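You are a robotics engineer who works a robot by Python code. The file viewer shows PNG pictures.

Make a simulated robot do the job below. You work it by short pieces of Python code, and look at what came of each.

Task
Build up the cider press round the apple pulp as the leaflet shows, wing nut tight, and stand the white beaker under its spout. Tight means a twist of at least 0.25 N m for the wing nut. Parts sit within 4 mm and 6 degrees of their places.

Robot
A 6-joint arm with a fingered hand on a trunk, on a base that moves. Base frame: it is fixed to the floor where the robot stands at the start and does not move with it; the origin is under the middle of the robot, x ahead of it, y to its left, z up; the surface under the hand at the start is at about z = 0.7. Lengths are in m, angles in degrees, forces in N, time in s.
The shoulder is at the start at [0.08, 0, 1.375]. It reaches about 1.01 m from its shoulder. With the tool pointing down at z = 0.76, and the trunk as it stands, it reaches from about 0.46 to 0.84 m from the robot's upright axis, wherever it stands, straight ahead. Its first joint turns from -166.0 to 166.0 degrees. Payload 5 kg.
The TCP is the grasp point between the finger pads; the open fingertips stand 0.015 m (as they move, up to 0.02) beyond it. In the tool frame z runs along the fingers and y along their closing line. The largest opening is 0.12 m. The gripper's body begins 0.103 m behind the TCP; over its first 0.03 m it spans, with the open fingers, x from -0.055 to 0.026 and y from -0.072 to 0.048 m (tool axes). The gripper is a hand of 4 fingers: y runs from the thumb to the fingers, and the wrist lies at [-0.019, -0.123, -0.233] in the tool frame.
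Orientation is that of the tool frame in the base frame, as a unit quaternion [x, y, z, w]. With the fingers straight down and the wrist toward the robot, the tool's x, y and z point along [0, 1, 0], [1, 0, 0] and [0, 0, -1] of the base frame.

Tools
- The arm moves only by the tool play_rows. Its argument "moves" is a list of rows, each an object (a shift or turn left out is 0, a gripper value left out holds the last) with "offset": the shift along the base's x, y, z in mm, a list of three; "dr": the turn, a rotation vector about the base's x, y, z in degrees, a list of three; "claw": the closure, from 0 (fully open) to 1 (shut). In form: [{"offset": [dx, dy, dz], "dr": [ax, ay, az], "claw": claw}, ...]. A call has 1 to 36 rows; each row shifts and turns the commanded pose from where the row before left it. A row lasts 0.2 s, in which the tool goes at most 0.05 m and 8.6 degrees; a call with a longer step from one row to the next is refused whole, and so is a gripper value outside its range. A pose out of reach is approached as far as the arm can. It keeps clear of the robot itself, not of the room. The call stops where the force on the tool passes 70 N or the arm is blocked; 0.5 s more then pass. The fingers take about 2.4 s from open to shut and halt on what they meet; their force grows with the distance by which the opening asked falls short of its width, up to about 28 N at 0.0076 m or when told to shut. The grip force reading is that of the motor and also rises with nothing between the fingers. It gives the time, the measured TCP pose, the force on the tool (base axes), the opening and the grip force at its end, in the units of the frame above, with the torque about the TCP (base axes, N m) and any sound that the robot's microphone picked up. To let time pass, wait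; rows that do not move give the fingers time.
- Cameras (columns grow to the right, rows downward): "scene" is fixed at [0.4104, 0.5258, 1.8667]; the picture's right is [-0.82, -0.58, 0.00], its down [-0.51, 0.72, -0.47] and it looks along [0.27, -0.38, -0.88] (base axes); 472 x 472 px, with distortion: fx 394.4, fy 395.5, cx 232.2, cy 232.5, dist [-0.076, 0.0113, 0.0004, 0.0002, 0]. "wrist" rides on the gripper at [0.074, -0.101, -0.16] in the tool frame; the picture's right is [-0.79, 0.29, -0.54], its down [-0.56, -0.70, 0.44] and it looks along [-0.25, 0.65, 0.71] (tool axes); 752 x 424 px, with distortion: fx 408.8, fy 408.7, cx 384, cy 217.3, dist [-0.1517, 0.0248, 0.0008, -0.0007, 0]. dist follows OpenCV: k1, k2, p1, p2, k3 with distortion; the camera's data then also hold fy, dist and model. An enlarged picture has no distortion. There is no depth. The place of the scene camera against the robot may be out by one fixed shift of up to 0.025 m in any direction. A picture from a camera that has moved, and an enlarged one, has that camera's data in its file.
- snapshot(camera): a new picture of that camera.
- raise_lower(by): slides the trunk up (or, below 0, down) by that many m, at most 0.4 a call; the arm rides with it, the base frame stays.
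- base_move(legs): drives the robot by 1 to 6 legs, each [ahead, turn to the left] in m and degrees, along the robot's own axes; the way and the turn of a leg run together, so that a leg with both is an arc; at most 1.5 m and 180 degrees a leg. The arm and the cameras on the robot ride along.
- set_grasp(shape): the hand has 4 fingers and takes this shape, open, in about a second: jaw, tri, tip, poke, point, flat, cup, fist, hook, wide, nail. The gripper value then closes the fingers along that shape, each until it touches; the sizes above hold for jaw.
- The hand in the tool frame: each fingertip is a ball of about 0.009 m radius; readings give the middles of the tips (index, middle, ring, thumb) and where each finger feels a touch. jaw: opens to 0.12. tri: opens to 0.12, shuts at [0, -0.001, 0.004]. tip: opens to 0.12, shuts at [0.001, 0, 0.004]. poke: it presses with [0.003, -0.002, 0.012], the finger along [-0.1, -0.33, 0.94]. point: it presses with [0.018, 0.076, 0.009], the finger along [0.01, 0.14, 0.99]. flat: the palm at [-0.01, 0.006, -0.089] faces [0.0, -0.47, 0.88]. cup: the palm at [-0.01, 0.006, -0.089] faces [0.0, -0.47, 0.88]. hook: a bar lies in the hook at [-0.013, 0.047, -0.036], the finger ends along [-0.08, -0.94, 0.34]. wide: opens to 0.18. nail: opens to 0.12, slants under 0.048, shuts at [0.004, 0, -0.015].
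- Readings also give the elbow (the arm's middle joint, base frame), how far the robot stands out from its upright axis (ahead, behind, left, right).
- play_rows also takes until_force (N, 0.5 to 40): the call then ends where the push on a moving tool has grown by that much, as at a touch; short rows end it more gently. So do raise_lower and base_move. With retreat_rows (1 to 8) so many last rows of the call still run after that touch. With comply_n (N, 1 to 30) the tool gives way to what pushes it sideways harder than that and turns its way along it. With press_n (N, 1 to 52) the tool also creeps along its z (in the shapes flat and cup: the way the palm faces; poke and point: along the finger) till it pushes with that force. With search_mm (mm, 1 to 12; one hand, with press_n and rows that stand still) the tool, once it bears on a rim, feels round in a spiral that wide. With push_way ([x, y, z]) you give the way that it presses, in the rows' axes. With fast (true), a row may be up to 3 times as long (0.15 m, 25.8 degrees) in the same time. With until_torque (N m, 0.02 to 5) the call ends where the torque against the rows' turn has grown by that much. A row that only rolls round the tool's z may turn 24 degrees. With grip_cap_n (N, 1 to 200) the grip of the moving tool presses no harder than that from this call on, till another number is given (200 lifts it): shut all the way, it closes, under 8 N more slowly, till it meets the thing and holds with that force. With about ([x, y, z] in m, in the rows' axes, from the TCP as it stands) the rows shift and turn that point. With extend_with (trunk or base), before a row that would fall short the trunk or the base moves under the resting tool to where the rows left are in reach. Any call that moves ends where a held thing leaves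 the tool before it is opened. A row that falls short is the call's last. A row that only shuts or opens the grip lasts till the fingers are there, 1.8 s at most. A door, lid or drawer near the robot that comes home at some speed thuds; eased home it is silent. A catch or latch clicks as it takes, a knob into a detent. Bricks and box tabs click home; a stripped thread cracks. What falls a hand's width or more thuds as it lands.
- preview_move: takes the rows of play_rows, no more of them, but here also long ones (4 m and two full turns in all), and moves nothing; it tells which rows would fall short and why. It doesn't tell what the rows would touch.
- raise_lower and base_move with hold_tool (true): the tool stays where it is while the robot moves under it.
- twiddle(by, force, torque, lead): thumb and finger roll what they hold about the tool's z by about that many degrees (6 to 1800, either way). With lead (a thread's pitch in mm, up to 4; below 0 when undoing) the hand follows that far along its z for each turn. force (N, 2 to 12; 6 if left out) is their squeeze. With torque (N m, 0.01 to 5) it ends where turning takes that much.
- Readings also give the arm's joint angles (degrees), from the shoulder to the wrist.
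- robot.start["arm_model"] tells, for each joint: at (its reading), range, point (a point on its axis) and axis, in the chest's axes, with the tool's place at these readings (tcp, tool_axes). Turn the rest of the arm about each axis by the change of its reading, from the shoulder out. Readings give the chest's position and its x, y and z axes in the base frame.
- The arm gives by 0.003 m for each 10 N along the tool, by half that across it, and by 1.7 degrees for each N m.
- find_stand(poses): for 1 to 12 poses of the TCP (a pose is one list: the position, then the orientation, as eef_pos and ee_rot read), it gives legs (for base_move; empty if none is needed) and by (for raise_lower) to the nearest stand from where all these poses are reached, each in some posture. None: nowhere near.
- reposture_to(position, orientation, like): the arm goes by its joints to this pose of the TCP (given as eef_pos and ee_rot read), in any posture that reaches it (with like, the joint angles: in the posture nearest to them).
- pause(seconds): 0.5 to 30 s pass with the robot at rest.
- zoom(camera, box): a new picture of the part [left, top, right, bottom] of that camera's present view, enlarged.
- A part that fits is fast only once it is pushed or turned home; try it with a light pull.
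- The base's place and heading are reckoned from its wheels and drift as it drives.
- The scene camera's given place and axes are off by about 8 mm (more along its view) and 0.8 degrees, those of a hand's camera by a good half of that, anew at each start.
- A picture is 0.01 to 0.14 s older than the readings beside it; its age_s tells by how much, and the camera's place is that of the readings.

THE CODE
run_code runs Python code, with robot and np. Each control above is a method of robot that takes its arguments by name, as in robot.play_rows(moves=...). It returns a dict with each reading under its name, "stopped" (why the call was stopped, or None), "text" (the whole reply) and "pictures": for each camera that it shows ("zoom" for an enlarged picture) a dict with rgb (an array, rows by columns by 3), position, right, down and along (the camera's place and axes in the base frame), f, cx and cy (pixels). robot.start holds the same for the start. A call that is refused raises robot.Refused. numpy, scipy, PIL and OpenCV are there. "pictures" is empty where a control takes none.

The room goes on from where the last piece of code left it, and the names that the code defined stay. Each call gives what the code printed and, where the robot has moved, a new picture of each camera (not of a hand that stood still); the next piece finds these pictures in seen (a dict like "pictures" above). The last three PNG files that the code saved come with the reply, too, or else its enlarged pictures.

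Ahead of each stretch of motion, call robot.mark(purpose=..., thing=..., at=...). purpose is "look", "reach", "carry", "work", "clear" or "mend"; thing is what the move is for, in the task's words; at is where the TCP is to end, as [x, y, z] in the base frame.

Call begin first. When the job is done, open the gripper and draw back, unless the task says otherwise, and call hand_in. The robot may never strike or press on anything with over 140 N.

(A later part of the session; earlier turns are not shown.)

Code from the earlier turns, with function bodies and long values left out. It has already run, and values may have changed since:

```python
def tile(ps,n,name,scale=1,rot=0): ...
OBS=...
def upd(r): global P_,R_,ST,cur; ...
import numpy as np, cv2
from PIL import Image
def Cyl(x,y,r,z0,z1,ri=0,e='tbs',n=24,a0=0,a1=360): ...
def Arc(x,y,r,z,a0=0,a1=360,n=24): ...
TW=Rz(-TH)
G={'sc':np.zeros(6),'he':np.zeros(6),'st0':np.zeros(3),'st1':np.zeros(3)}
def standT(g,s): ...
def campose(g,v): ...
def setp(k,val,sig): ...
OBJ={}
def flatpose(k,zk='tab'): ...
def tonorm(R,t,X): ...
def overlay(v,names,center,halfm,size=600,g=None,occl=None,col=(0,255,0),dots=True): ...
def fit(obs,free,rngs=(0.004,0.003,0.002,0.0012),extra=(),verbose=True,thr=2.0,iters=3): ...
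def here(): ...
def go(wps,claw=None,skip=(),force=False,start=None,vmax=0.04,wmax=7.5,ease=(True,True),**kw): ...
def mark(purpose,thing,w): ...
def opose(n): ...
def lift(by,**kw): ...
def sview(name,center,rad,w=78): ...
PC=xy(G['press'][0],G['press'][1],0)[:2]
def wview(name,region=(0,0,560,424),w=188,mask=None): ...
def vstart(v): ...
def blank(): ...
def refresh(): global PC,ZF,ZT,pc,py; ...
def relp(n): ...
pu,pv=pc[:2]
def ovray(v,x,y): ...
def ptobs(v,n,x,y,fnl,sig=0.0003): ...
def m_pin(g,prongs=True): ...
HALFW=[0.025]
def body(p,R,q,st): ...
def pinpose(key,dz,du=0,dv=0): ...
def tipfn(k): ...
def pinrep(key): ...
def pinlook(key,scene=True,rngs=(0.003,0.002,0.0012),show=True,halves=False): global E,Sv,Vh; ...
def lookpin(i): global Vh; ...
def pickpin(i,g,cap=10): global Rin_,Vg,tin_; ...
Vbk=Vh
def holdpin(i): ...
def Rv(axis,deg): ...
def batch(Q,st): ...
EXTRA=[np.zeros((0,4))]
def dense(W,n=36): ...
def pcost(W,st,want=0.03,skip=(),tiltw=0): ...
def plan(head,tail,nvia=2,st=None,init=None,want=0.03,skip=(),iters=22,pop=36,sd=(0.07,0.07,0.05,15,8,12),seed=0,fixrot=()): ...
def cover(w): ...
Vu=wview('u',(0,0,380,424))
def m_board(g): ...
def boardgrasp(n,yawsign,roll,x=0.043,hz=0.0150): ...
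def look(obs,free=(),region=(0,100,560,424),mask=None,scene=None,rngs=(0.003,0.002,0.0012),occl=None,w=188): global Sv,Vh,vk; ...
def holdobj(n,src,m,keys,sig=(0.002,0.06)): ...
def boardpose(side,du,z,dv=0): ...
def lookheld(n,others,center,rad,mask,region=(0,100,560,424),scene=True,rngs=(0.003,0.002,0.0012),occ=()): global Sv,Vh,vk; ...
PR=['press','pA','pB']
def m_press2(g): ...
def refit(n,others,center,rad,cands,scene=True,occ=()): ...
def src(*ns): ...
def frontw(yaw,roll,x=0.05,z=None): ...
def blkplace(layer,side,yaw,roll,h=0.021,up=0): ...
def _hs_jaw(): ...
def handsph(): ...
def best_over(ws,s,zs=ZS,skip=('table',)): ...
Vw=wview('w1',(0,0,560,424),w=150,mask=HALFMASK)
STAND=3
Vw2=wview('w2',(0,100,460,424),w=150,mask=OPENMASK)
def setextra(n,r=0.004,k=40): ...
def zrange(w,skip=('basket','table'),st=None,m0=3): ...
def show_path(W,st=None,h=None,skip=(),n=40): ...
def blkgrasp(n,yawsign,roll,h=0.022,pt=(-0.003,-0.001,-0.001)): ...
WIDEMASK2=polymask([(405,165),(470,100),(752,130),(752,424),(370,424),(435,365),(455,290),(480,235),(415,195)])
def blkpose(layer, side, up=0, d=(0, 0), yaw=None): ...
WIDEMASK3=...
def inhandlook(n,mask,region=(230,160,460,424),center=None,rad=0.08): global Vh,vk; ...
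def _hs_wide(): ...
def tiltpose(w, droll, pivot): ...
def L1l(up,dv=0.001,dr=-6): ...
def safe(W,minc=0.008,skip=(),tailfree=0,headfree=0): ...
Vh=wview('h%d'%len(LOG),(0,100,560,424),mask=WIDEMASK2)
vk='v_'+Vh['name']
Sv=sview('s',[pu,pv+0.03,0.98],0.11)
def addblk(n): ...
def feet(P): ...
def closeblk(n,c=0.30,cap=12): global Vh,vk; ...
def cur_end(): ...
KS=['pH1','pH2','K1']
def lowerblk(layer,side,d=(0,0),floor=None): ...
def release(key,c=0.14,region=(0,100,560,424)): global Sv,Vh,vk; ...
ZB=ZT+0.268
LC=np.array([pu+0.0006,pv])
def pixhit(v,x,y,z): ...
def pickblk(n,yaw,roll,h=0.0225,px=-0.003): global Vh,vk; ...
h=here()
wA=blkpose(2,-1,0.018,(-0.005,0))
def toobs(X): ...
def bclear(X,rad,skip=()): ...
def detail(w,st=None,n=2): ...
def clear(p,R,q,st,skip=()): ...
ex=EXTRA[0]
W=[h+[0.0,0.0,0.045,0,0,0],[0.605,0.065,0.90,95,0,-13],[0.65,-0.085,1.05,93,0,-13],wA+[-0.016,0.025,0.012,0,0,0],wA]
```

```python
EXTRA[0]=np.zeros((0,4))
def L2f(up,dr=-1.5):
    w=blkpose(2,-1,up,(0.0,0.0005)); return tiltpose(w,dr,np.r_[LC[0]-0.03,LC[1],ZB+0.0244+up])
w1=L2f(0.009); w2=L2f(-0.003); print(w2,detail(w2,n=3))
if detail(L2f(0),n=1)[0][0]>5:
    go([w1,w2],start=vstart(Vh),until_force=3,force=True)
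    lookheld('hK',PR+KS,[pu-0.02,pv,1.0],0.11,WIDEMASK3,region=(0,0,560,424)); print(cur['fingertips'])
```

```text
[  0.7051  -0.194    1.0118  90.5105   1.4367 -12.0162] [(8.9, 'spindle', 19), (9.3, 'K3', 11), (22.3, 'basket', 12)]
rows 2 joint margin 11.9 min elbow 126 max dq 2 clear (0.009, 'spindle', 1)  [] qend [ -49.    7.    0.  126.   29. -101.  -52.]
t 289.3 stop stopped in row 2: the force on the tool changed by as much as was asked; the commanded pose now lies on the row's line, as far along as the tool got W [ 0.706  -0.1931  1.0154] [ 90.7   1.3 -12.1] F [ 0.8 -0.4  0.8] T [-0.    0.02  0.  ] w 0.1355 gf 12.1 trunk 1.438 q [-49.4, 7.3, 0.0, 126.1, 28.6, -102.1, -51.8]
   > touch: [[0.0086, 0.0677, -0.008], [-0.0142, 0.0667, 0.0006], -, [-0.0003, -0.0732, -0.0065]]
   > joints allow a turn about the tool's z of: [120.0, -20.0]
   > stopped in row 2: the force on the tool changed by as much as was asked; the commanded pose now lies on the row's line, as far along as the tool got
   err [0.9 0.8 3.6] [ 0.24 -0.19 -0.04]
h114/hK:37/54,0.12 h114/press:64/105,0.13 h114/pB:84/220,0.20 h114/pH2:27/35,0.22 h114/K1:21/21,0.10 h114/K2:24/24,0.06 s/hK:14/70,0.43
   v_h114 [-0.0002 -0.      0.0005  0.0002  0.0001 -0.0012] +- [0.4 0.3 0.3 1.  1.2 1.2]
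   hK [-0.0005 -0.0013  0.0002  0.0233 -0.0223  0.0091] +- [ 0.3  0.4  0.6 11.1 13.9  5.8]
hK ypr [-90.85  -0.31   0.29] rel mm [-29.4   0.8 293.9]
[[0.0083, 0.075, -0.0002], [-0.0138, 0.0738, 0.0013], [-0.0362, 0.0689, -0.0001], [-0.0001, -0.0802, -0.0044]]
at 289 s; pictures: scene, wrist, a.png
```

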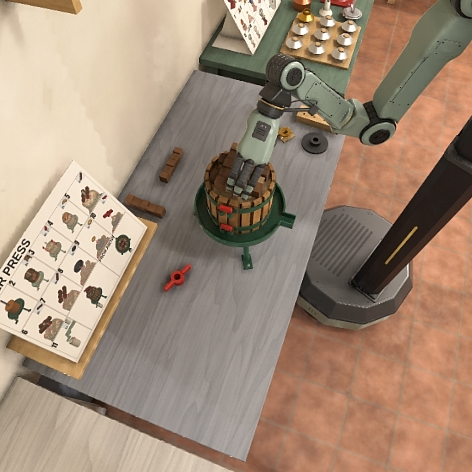

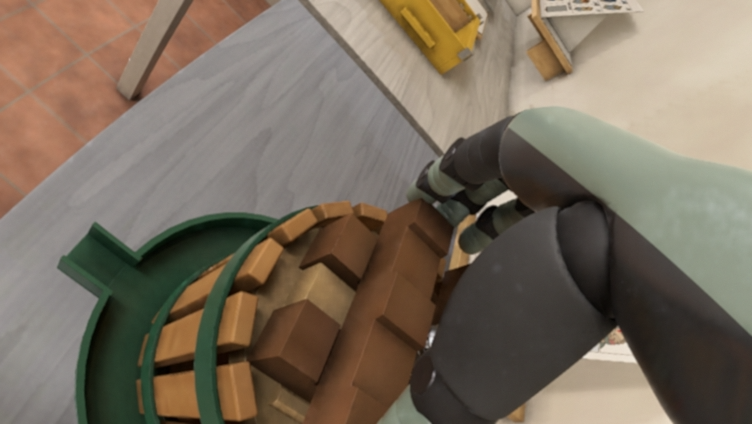

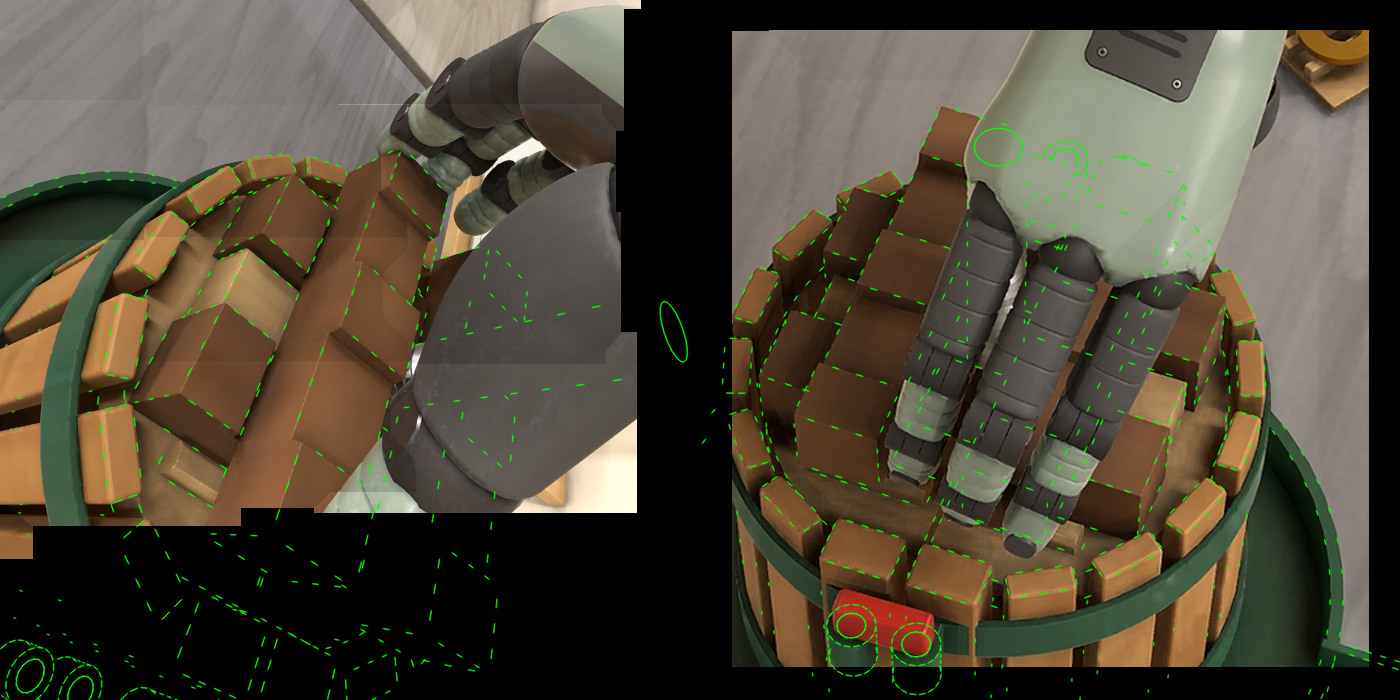

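```python
mark('clear','block',here()+[0,0,0.05,0,0,0])
release('K4')
for r in (-5,-9,-13): print(r,zrange(blkgrasp('B5',90,r),skip=('basket','table','B5')),[zrange(blkplace(3,-1,0,r,up=u)) for u in (0,0.03)])
```

```text
t 290.7 stop None W [ 0.7054 -0.1933  1.0147] [ 90.7   1.3 -12.1] F [ 0.8 -0.   0.3] T [-0.02 -0.01  0.  ] w 0.1551 gf 0.1 trunk 1.438 q [-49.4, 7.1, 0.0, 126.3, 28.6, -102.0, -51.8]
   > mean force: [-0.12, -0.18, 0.31]
   > joints allow a turn about the tool's z of: [120.0, -20.0]
K4 ypr [-90.4    0.1    0.01] rel mm [-29.2   1.9 292.5]
-5 (1.08, 1.23) [(1.43, 1.56), (1.46, 1.56)]
-9 (1.08, 1.26) [(1.44, 1.56), (1.47, 1.56)]
-13 (1.08, 1.29) [(1.45, 1.56), (1.48, 1.56)]
at 291 s; pictures: scene, wrist, a.png
```

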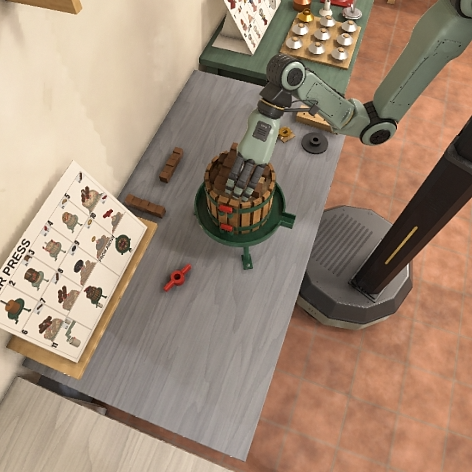

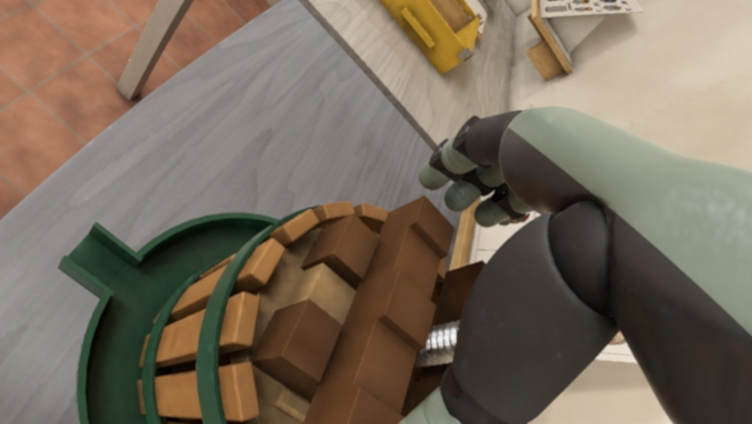

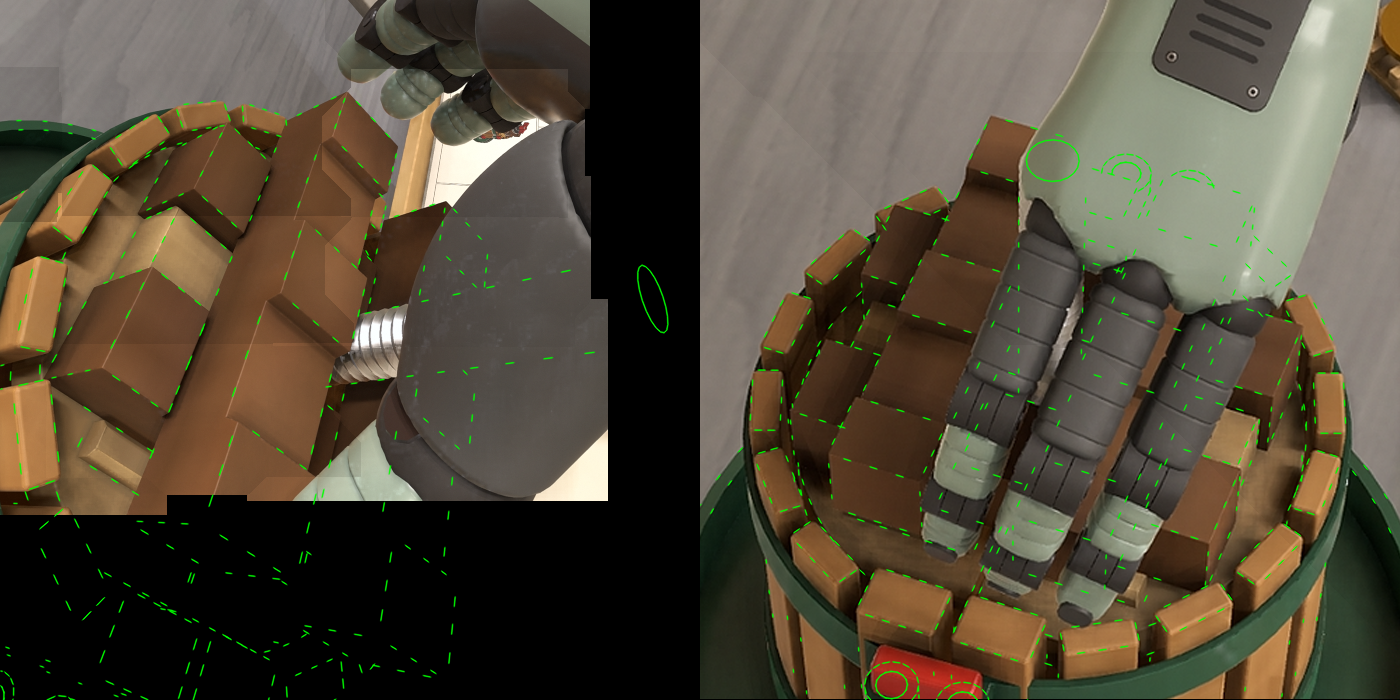

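```python
gB=blkgrasp('B5',90,-9,h=0.0225,pt=(-0.0024,-0.0018,-0.001)); dz=ST[3]-1.255; pre=gB+[0,0,0.035+dz,0,0,0]; h=here(); print(gB,detail(gB,ST[:3]+(1.255,),4),np.round(batch([gB],ST[:3]+(1.255,))[0]))
W=plan([h,h+[-0.008,0,0.028,0,0,0]],[pre],nvia=3,init=[[0.655,-0.24,1.06,88,0,-12],[0.72,-0.36,1.05,85,0,-10],[0.90,-0.38,0.99,88,0,-9]],want=0.03,iters=30,fixrot=(4,)); show_path(W)
```

```text
[ 1.0481 -0.3345  0.7215 90.4731  0.     -9.    ] [(5.7, 'B5', 12), (11.8, 'table', 3), (74.4, 'B6', 11), (88.0, 'wall', 11)] [[-24.  51.   0.  34.  38. -77. -97.]]
cost 17.6 over 0.000 margin 7.0 q6max -83 clear mm [  5  14  23  29  32  34  43  52  57  57  60  70  86 102 118 130 117  98] K4
[[  0.813  -0.223   1.068  86.239   0.    -15.917]
 [  0.896  -0.262   1.018  87.311   0.     -9.312]
 [  1.014  -0.316   0.951  90.009   0.     -8.088]]
clear [  5  13  21  28  33  33  36  46  54  57  57  59  67  80  95 109 124 127 114  97] K4 min 5 margin 7.0 elb [ 43. 130.] q6 [-108.  -83.] over 0.0
at 291 s; pictures: none, as the robot has not moved
```

```python
W=[h+[-0.004,0,0.030,0,0,0],[0.74,-0.198,1.068,89,0,-13],[0.83,-0.225,1.066,88,0,-12],[0.95,-0.285,1.0,89,0,-9],pre]
safe(W,0.014,headfree=6)
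mark('reach','block',gB)
go(W,force=True); lift(-dz)
look(['B5','B6'],region=(100,0,460,424),mask=WIDEMASK2,w=150)
Image.fromarray(overlay(Vh,['B5'],opose('B5')[1]+[0.0,0,0.02],0.09,700)).save('a.png')
```

```text
clear [  5  13  28  37  37  35  35  44  57  66  72  72  77  87 101 116 131 131 114  97] K4 min 5 margin 5.2 elb [ 43. 129.] q6 [-110.  -83.] over 0.0
rows 14 joint margin 5.2 min elbow 43 max dq 11 clear (0.006, 'K4', 0)  [] qend [-24.  49.   0.  43.  37. -83. -92.]
t 294.0 stop None W [ 1.0488 -0.3346  0.9394] [90.3  0.2 -8.7] F [-0.   0.6 -0.2] T [-0.01 -0.01  0.02] w 0.1553 gf 0.0 trunk 1.438 q [-23.8, 49.5, 0.0, 41.9, 37.1, -82.5, -92.1]
   > joints allow a turn about the tool's z of: [180.0, -10.0]
   err [ 0.7 -0.   0.1] [-0.18  0.22  0.33]
t 296.7 stop None W [ 1.0488 -0.3342  0.7584] [90.4  0.1 -8.9] F [-0.2  0.5 -0.1] T [0.03 0.03 0.02] w 0.1553 gf 0.1 trunk 1.256 q [-23.9, 49.3, 0.0, 42.6, 37.0, -82.7, -91.8]
h117/B5:54/70,0.04 h117/B6:34/35,0.05
   v_h117 [-0.0001  0.0005 -0.0001  0.0003  0.     -0.    ] +- [0.5 0.4 0.6 1.5 1.8 1.3]
at 297 s; pictures: scene, wrist, a.png
```

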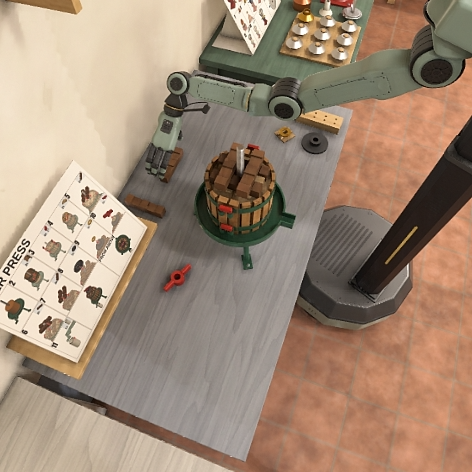

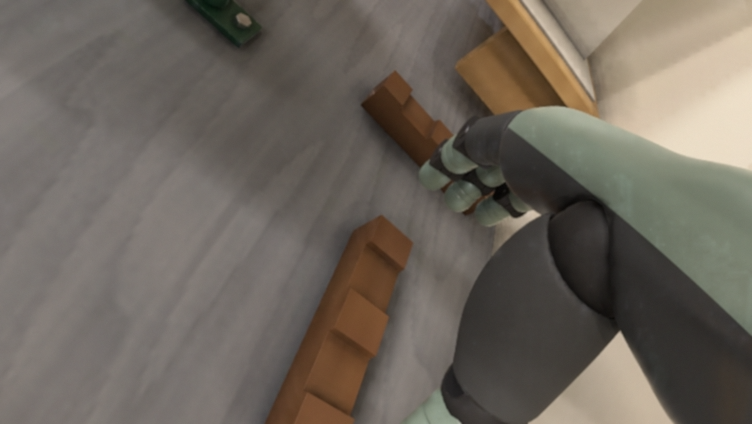

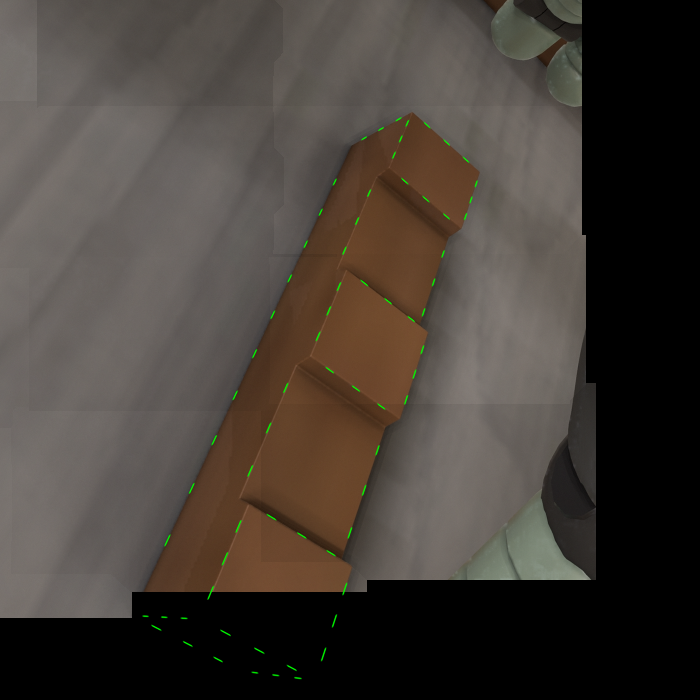

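```python
Vshelf=wview('shelf',(400,0,640,140),w=150); G['v_shelf']=G[vk].copy()
print(pixhit(Vh,456,66,ZT),pixhit(Vh,490,113,ZT))
e=pickblk('B5',90,-9,h=0.0225,px=-0.0024)
if np.abs(e[:3]).max()<0.0011: closeblk('B5')
else: blank()
```

```text
[1.0632 0.0409 0.7004] [1.1344 0.0262 0.7004]
rows 4 joint margin 31.9 min elbow 34 max dq 3 clear (0.074, 'B6', 2)  [] qend [-24.  50.   0.  34.  38. -77. -97.]
t 297.8 stop None W [ 1.0482 -0.3349  0.7205] [90.3 -0.3 -8.9] F [0.3 0.8 0.5] T [ 0.06 -0.03  0.02] w 0.1553 gf 0.1 trunk 1.256 q [-24.0, 50.6, 0.0, 33.8, 37.3, -76.6, -96.4]
   > joints allow a turn about the tool's z of: [170.0, 0.0]
   err [ 0.1 -0.4 -1. ] [-0.17 -0.29  0.09]
h118/B5:47/63,0.04
   v_h118 [-0.     -0.0001 -0.0001 -0.0002 -0.      0.0003] +- [0.5 0.6 0.7 1.9 1.9 1.8]
err [ 0.  -0.4 -1.1] [-0.15 -0.3   0.09]
at 298 s; pictures: scene, wrist, z.png
```

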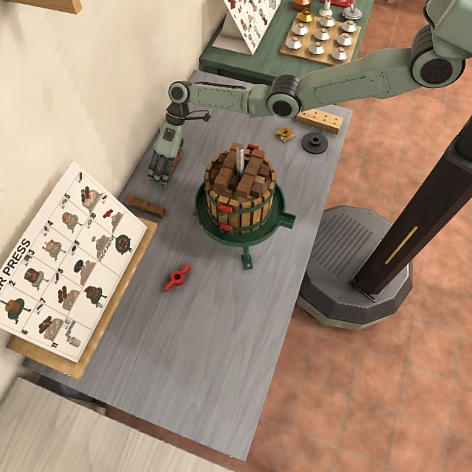

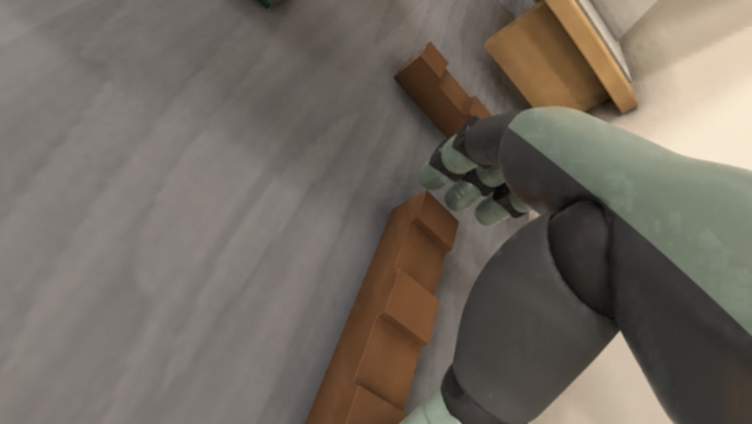

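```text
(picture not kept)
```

```python
closeblk('B5')
HALFW[0]=0.078; setextra('hK',0.0,30); z=1.49; st=ST[:3]+(z,); h=here()+[0,0,z-ST[3],0,0,0]
LC=np.array([pu+0.0008,pv+0.0009])
wA=blkpose(3,-1,0.018,(0,-0.005)); print(wA,detail(wA,st,n=4))
W=plan([h],[wA+[0.02,-0.016,0.012,5,0,0],wA],nvia=2,st=st,init=[[0.97,-0.32,1.02,65,0,-9],[0.85,-0.28,1.065,30,0,-9]],want=0.03,iters=25,fixrot=(4,5)); show_path(W,st,h)
```

```text
t 299.1 stop None W [ 1.0477 -0.3353  0.7204] [90.3 -0.4 -8.9] F [-0.9 -0.8  1.6] T [0.04 0.02 0.02] w 0.1391 gf 12.0 trunk 1.256 q [-24.0, 50.5, 0.0, 33.9, 37.2, -76.7, -96.3]
   > mean force: [0.05, 0.07, 0.62]
   > touch: [[0.0078, 0.0709, -0.0117], [-0.0141, 0.0707, -0.0001], -, [0.0014, -0.0694, -0.0052]]
   > joints allow a turn about the tool's z of: [170.0, 0.0]
in hand [ 0.0004 -0.0008  0.0201]
h119/hK:36/50,0.03
   hK [ 0.0012  0.001  -0.0003  0.0077  0.0032  0.0098] +- [ 0.6  1.   1.3 16.1 14.5  7.4]
[[-0.0785 -0.0106  0.0204]
 [-0.077   0.011   0.0214]
 [-0.0733  0.0337  0.0261]
 [ 0.0767 -0.002   0.0222]]
[-90.15  -0.35  -0.18] [ 1.0491 -0.3355  0.7005]
[ 0.7386 -0.2298  1.055   0.5009 -0.0791 -9.0433] [(9.2, 'spindle', 38), (12.4, 'K3', 28), (13.0, 'K4', 26), (37.3, 'K2', 31)]
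cost 21.2 over 0.000 margin 8.6 q6max -77 clear mm [ 88  91  95 101 108 117 127 125 104  87  74  53  37  32  33  31  27  18] spindle
[[ 0.982 -0.303  0.994 62.179  0.    -9.   ]
 [ 0.825 -0.258  1.076 19.986  0.    -9.   ]]
clear [ 88  91  94  99 105 112 120 127 121 103  87  76  58  42  32  33  32  30  26  17] spindle min 9 margin 8.6 elb [ 34. 124.] q6 [-106.  -77.] over 0.0
at 299 s; pictures: scene, wrist, a.png
```

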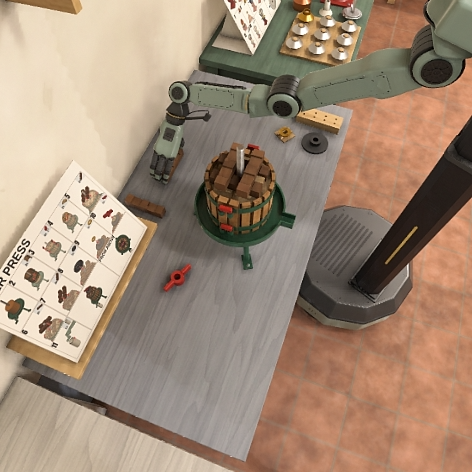

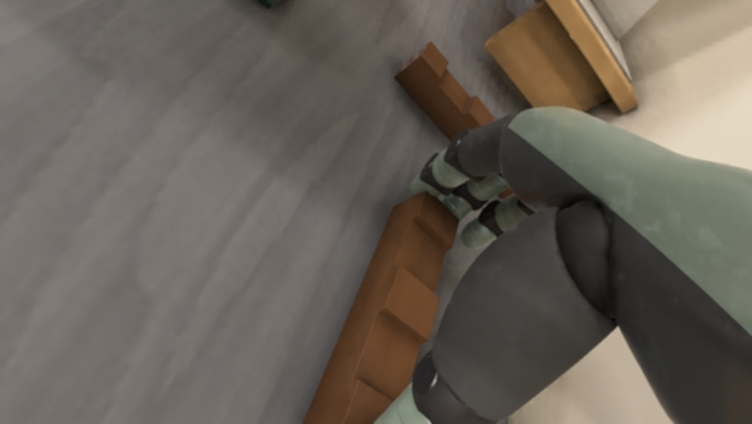

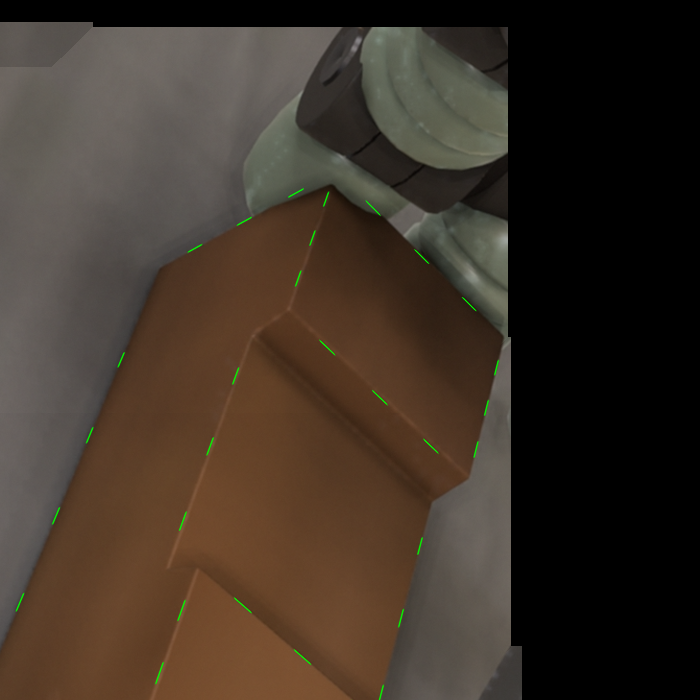

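```python
mark('carry','block',blkpose(3,-1,0.0))
lift(z-ST[3])
safe(W,0.008)
go(W,force=True,vmax=0.035,wmax=6.5)
lookheld('hK',PR+KS,[pu,pv-0.02,1.02],0.11,WIDEMASK3,region=(0,0,560,424)); print(cur['fingertips'])
```

```text
t 302.6 stop None W [ 1.0488 -0.3356  0.9543] [90.4 -0.4 -8.9] F [ 0.1  0.6 -1.1] T [-0.02 -0.03  0.02] w 0.1373 gf 11.9 trunk 1.489 q [-24.0, 50.6, 0.0, 33.8, 37.3, -76.6, -96.4]
   > touch: [[0.0087, 0.07, -0.0107], [-0.0138, 0.0704, 0.0008], -, [-0.0001, -0.0693, -0.0058]]
clear [ 87  90  94  99 105 112 120 127 121 103  87  76  58  42  32  33  32  30  26  17] spindle min 9 margin 8.3 elb [ 34. 125.] q6 [-107.  -77.] over 0.0
rows 16 joint margin 8.3 min elbow 40 max dq 11 clear (0.033, 'spindle', 15)  [] qend [ -69.    9.    0.  123.  -33. -107.   27.]
t 306.1 stop None W [ 0.7373 -0.2301  1.0554] [ 0.7  0.4 -9.2] F [ 0.6  1.2 -0.5] T [-0.   -0.01 -0.01] w 0.1362 gf 12.3 trunk 1.489 q [-68.8, 8.6, 0.0, 122.8, -33.8, -106.4, 27.3]
   > touch: [[0.0089, 0.0702, -0.009], [-0.0142, 0.0695, 0.0011], -, [0.0, -0.0698, -0.0052]]
   > joints allow a turn about the tool's z of: [20.0, -80.0]
   err [-1.2 -0.3  0.4] [ 0.18  0.5  -0.13]
h121/hK:26/44,0.08 h121/press:63/122,0.11 h121/pA:71/114,0.22 h121/pB:115/173,0.21 h121/pH1:13/14,0.20 h121/pH2:34/45,0.33 h121/K1:34/35,0.19 h121/K2:15/23,0.10 h121/K3:41/42,0.10 h121/K4:51/52,0.32 s/hK:49/65,0.17
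   v_h121 [-0.0007 -0.0002  0.0005 -0.0014 -0.0005 -0.0011] +- [0.2 0.3 0.2 0.9 1.  1. ]
   hK [0.0007 0.0002 0.0013 0.0097 0.0116 0.0046] +- [ 0.4  0.3  0.7 10.4 13.   6.1]
hK ypr [179.93   0.37  -0.27] rel mm [ -2.2 -35.5 334.4]
[[0.0074, 0.0764, -0.0012], [-0.0143, 0.076, 0.0007], [-0.036, 0.0708, -0.0002], [-0.0001, -0.0778, -0.003]]
at 306 s; pictures: scene, wrist, a.png
```

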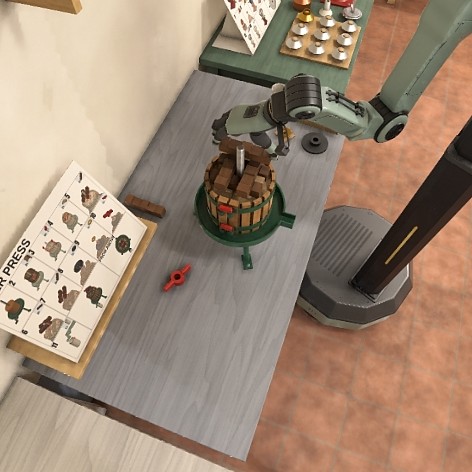

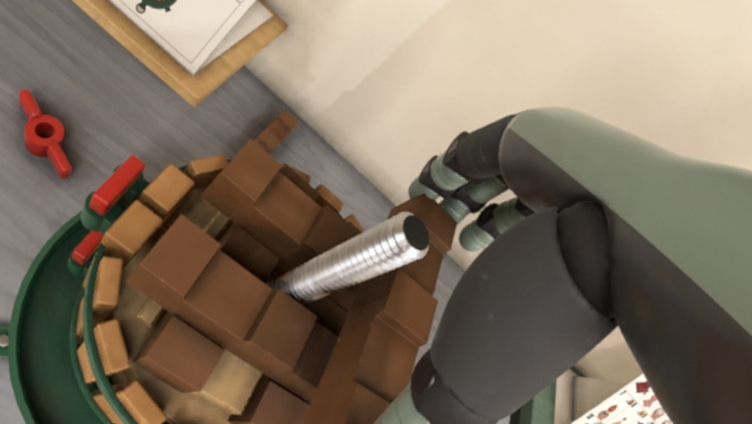

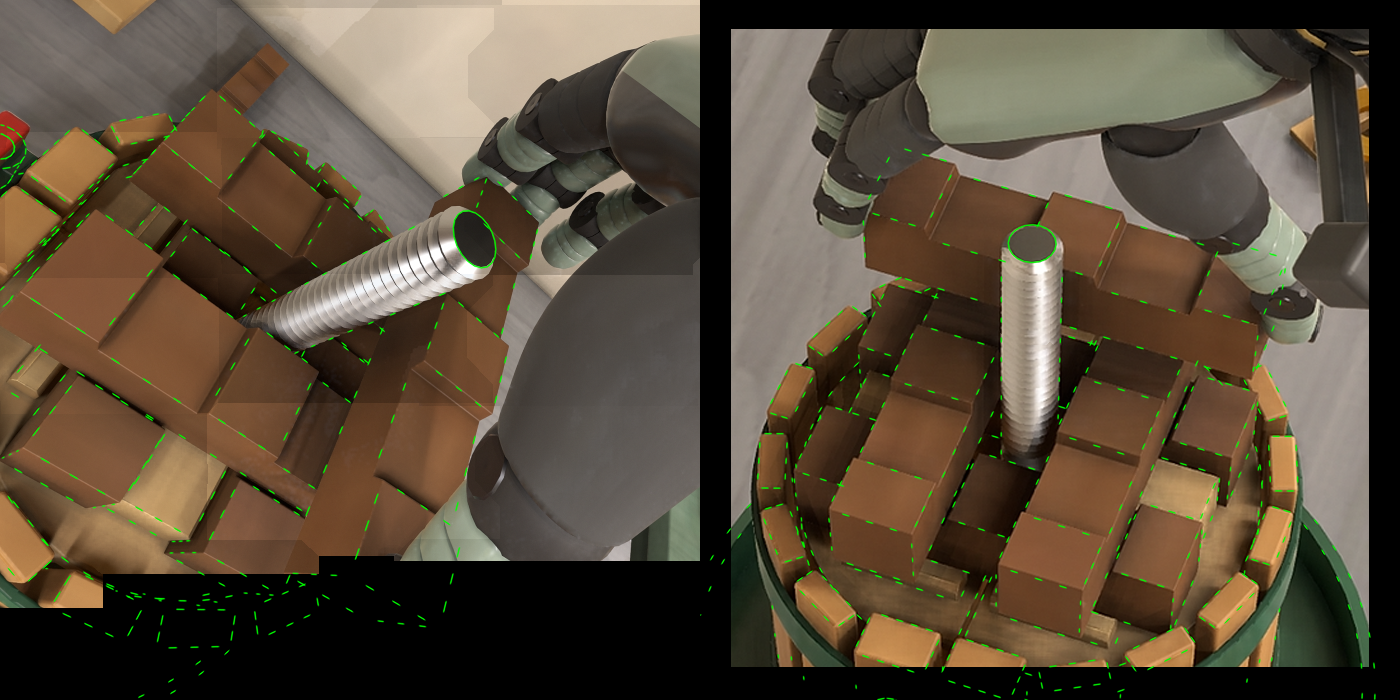

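```python
oc=PR+KS+['hK']; fit([(v,k,oc) for v in (Vh,Sv) for k in ('K3','K4')],['K3','K4'],rngs=(0.0015,0.001),verbose=False); relp('K3'); relp('K4')
LC=np.array([pu+0.0004,(opose('K3')[1][1]+opose('K4')[1][1])/2]); print(LC-[pu,pv])
EXTRA[0]=np.zeros((0,4)); w1=blkpose(3,-1,0.009); w2=blkpose(3,-1,-0.003); print(detail(w2,n=3))
go([w1,w2],start=vstart(Vh),until_force=3,force=True)
lookheld('hK',PR+KS,[pu,pv-0.02,1.02],0.11,WIDEMASK3,region=(0,0,560,424)); print(cur['fingertips'])
```

```text
K3 ypr [-90.33   0.11   0.23] rel mm [ 31.2  -0.  293.1]
K4 ypr [-90.34   0.09  -0.46] rel mm [-29.8   1.4 293.2]
[0.0004 0.0007]
[(18.3, 'spindle', 15), (25.7, 'K3', 3), (26.4, 'K4', 12)]
rows 2 joint margin 9.3 min elbow 120 max dq 2 clear (0.018, 'spindle', 1)  [] qend [ -69.    8.    0.  120.  -34. -104.   30.]
t 307.8 stop stopped in row 2: the force on the tool changed by as much as was asked; the commanded pose now lies on the row's line, as far along as the tool got W [ 0.7404 -0.2228  1.04  ] [ 0.3 -0.3 -9.4] F [ 0.4  0.3 -1. ] T [ 0.01 -0.04 -0.04] w 0.1361 gf 12.0 trunk 1.489 q [-69.1, 8.6, 0.0, 119.8, -33.4, -104.8, 29.4]
   > touch: [[0.0088, 0.0706, -0.0093], [-0.0148, 0.0703, 0.0008], -, [-0.0008, -0.0702, -0.0052]]
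   > joints allow a turn about the tool's z of: [20.0, -90.0]
   > stopped in row 2: the force on the tool changed by as much as was asked; the commanded pose now lies on the row's line, as far along as the tool got
   err [1.4 1.5 4.6] [ 0.06 -0.35  0.17]
h122/hK:21/38,0.11 h122/press:45/105,0.09 h122/pA:81/119,0.25 h122/pB:103/171,0.22 h122/pH1:16/17,0.14 h122/pH2:36/51,0.18 h122/K1:32/33,0.21 h122/K2:6/19,0.11 h122/K3:39/40,0.07 h122/K4:46/46,0.12 s/hK:41/58,0.17
   v_h122 [-0.001  -0.0006  0.     -0.0007 -0.0014 -0.0009] +- [0.2 0.3 0.2 0.9 1.  1.1]
   hK [0.0006 0.0001 0.001  0.0149 0.0123 0.0053] +- [ 0.4  0.4  0.8 11.1 13.7  5.8]
hK ypr [179.45  -0.55  -0.17] rel mm [  0.4 -28.7 318.9]
[[0.0074, 0.0764, -0.0012], [-0.0143, 0.0775, 0.0011], [-0.036, 0.0708, -0.0002], [-0.0001, -0.0778, -0.003]]
at 308 s; pictures: scene, wrist, a.png
```

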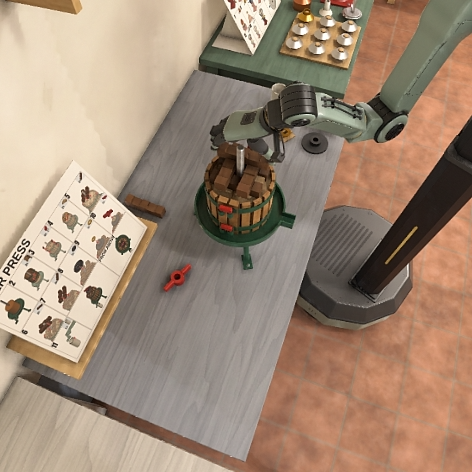

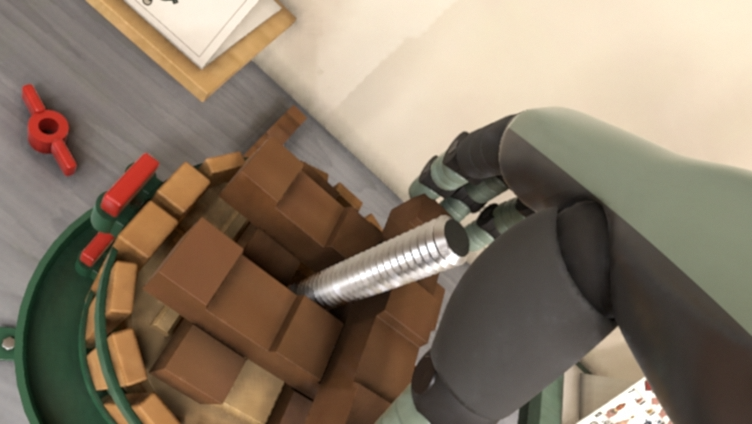

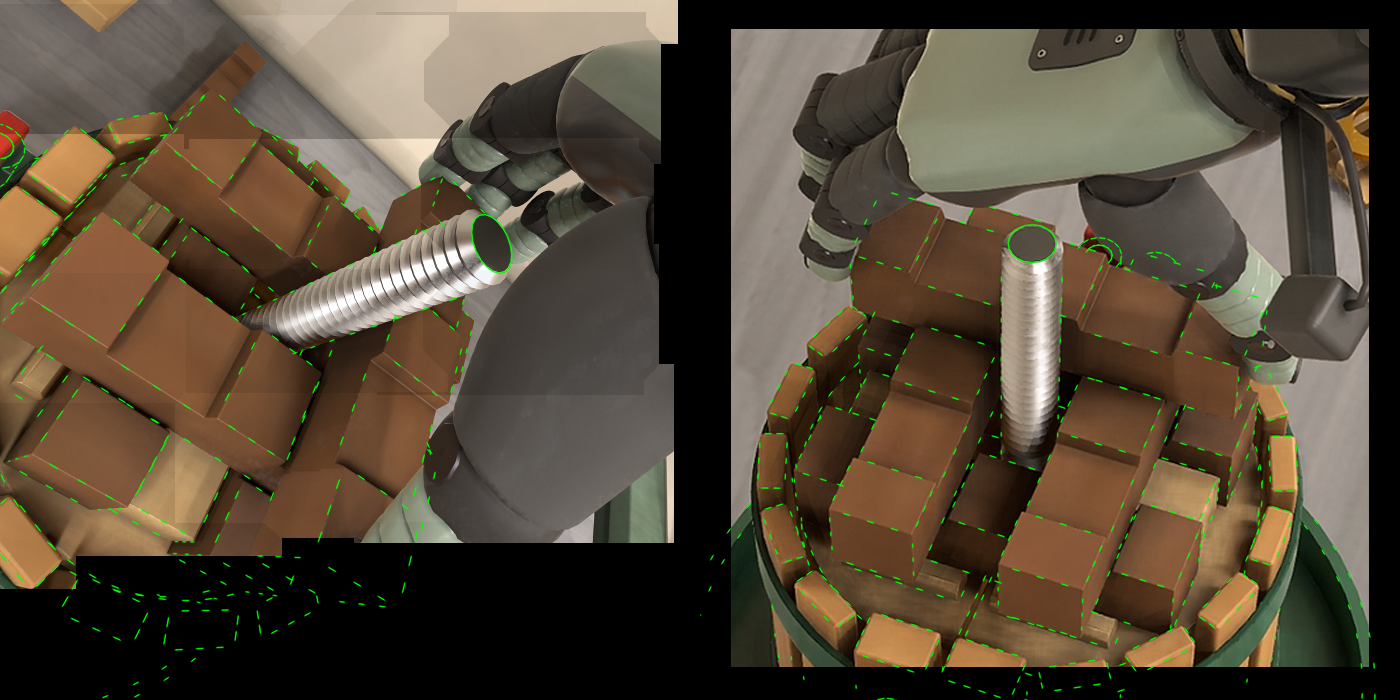

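```python
mark('clear','block',here()+[0,0,0.05,0,0,0])
release('K5')
Sp=sview('sp',[0.63,-0.63,0.72],0.11,w=60); Sb=sview('sb',[0.775,-0.73,0.75],0.07,w=60); Sn=sview('sn',[0.843,0.05,0.72],0.07,w=60)
ims=[overlay(v,[],[0.585,-0.62,0.715],0.065,500) for v in (Sp,Vu,Vw,Vbk)]+[overlay(v,[],[0.70,-0.63,0.72],0.045,500) for v in (Sp,Vu,Vw,Vbk)]
tile(ims,4,'b.png')
```

```text
t 309.2 stop None W [ 0.7406 -0.2228  1.0398] [ 0.3 -0.3 -9.3] F [-1.6 -0.4  0.3] T [ 0.01 -0.   -0.01] w 0.1558 gf 0.1 trunk 1.489 q [-69.1, 8.6, 0.0, 119.8, -33.4, -104.7, 29.4]
   > mean force: [-0.11, -0.23, 0.36]
   > joints allow a turn about the tool's z of: [20.0, -90.0]
K5 ypr [179.76  -0.29  -0.17] rel mm [  0.7 -29.  318.2]
at 309 s; pictures: scene, wrist, a.png, b.png
```

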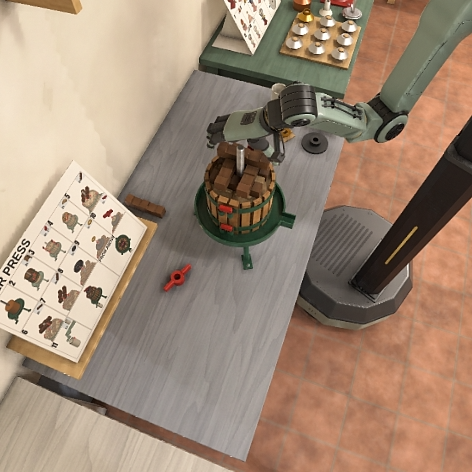

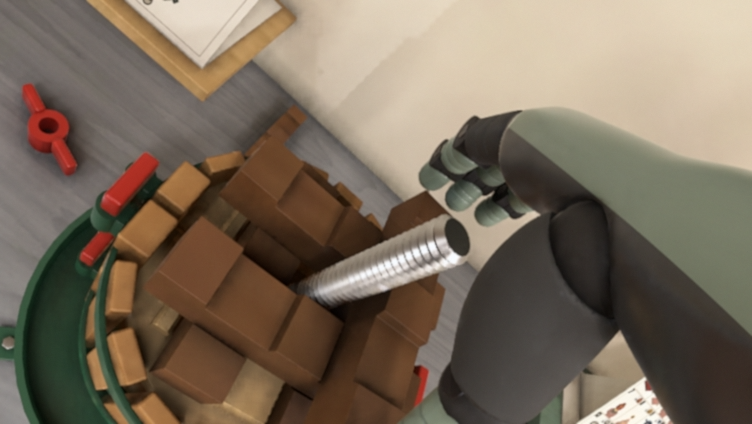

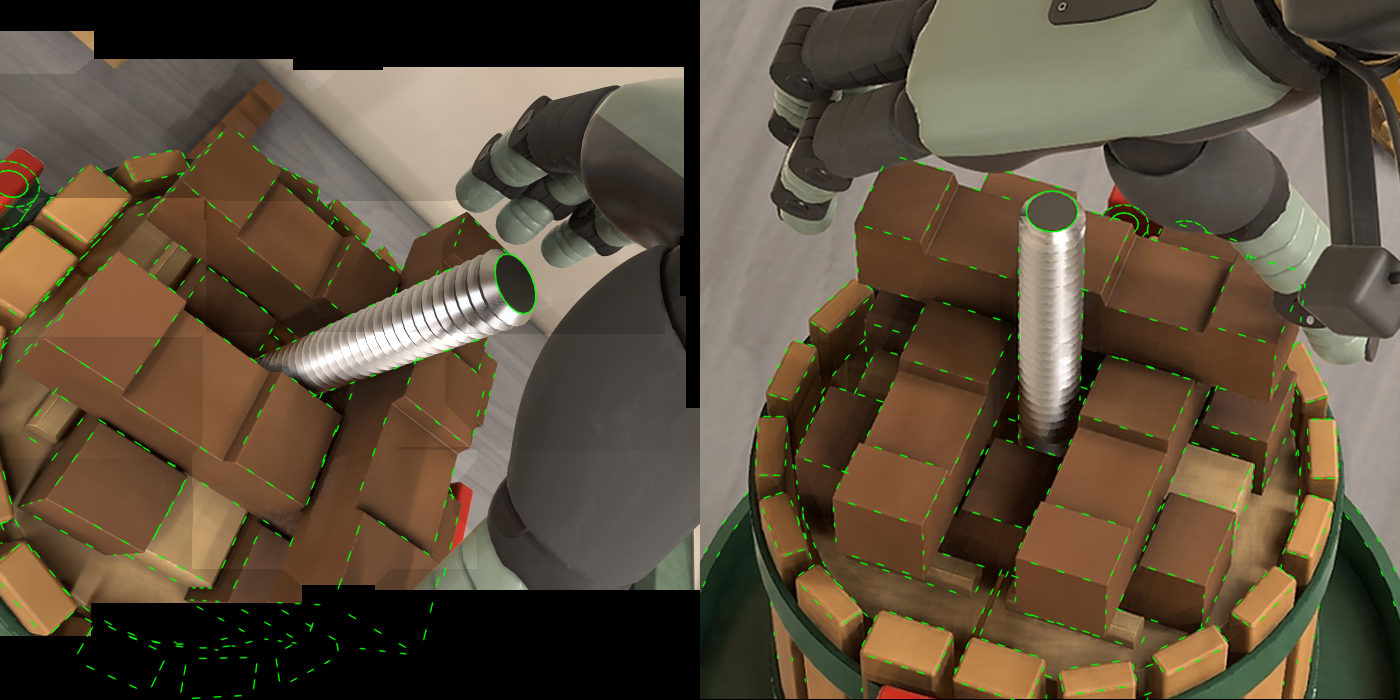

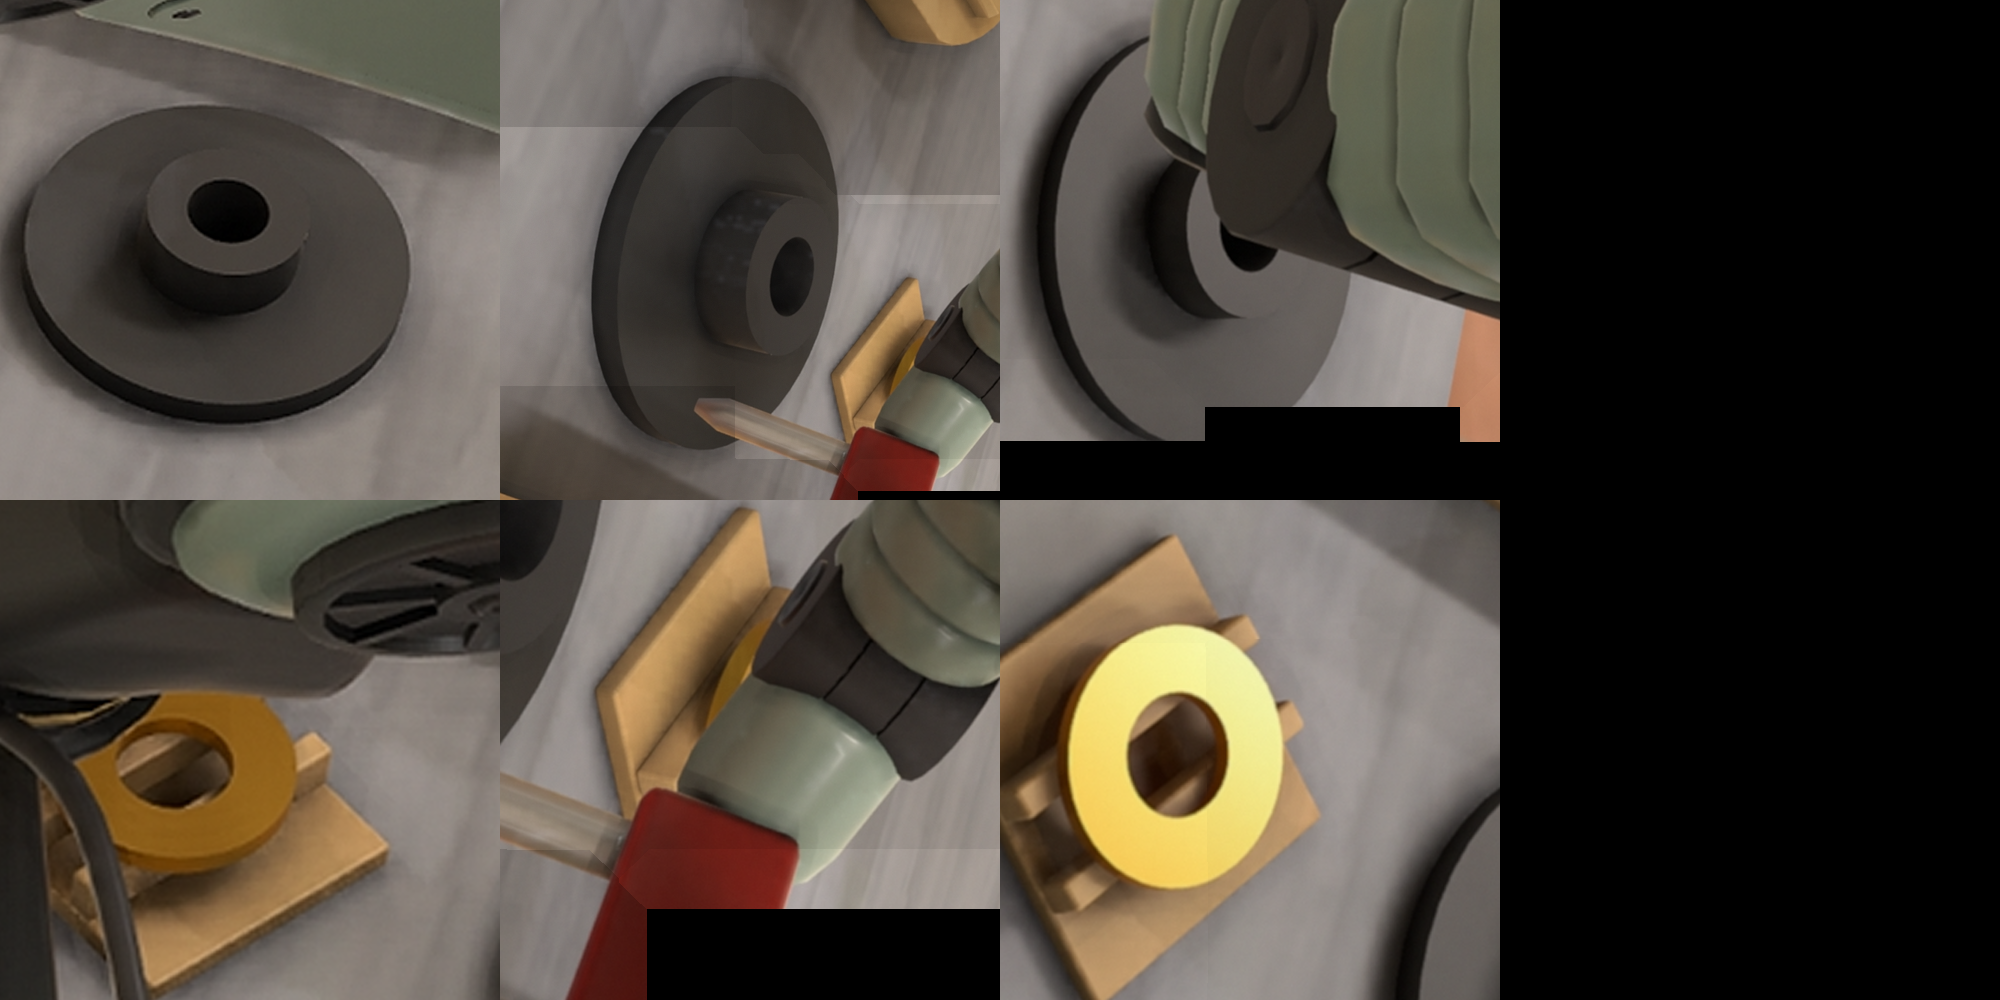

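```python
def rayof(v,center,halfm,size,x,y):
    R,t=campose(G,v); xc,d=tonorm(R,t,np.array([center],float)); v['last']=(xc[0],halfm/d[0],size); return ovray(v,x,y)[:2]
def tri2(*rays):
    A=sum(np.eye(3)-np.outer(r,r) for t,r in rays); b=sum((np.eye(3)-np.outer(r,r))@t for t,r in rays); X=np.linalg.solve(A,b)
    return X,[round(float(np.linalg.norm(np.cross(X-t,r)))*1e3,1) for t,r in rays]
c1=[0.585,-0.62,0.715]; c2=[0.70,-0.63,0.72]
Xp,e=tri2(rayof(Sp,c1,0.065,500,228.5,211),rayof(Vu,c1,0.065,500,292,276)); print(Xp,e)
Xw,e=tri2(rayof(Sp,c2,0.045,500,175,263),rayof(Vw,c2,0.045,500,178,255)); print(Xw,e)
def m_plate(g):
    R,t,rh,h,rb=g['pld']; return [Cyl(0,0,R,0,t,n=48),Cyl(0,0,rh,t,h,n=32,e='ts'),Arc(0,0,rb,h,n=24)]
def m_washer(g):
    R,t,rb=g['wad']; return [Cyl(0,0,R,0,t,n=40),Arc(0,0,rb,t,n=24)]
setp('pld',[0.05,0.007,0.021,Xp[2]-ZT,0.0108],0.003); setp('PL',[Xp[0],Xp[1],0],[0.003,0.003,1e-4]); OBJ['PL']=dict(m=m_plate,pose=flatpose('PL'),keys=['PL','pld','tab'])
setp('wad',[0.023,0.004,0.0108],0.002); setp('WA',[Xw[0],Xw[1],Xw[2]-0.004],0.003); OBJ['WA']=dict(m=m_washer,pose=lambda g:(np.eye(3),g['WA']),keys=['WA','wad'])
print(OBJ['H2'].keys(),OBJ['H2']['keys'])
fit([(v,'PL',['PL']) for v in (Sp,Vu,Vw)],['PL','pld'],rngs=(0.003,0.002,0.0012,0.001),thr=1.2)
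fit([(v,'WA',['WA']) for v in (Sp,Vw)],['WA','wad'],rngs=(0.002,0.0012,0.001))
tile([overlay(v,['PL'],c1,0.065,600) for v in (Sp,Vu,Vw)]+[overlay(v,['WA'],c2,0.045,600) for v in (Sp,Vw,Vw2)],3,'b.png')
```

```text
[ 0.5931 -0.6223  0.7246] [0.3, 0.3]
[ 0.712  -0.6241  0.7178] [0.1, 0.1]
dict_keys(['m', 'pose', 'keys']) ['bdd', 'H2', 'tab']
sp/PL:155/169,0.22 u/PL:157/166,0.26 w1/PL:35/60,0.27
   PL [ 0.5933 -0.6223 -0.    ] +- [0.1 0.1 0.1]
   pld [0.05   0.0079 0.0211 0.0242 0.0103] +- [0.1 0.2 0.1 0.2 0.2]
sp/WA:75/106,0.15 w1/WA:104/105,0.06
   WA [ 0.7122 -0.6242  0.7142] +- [0.1 0.1 0.4]
   wad [0.022  0.0035 0.0104] +- [0.1 0.4 0.1]
at 309 s; pictures: b.png
```

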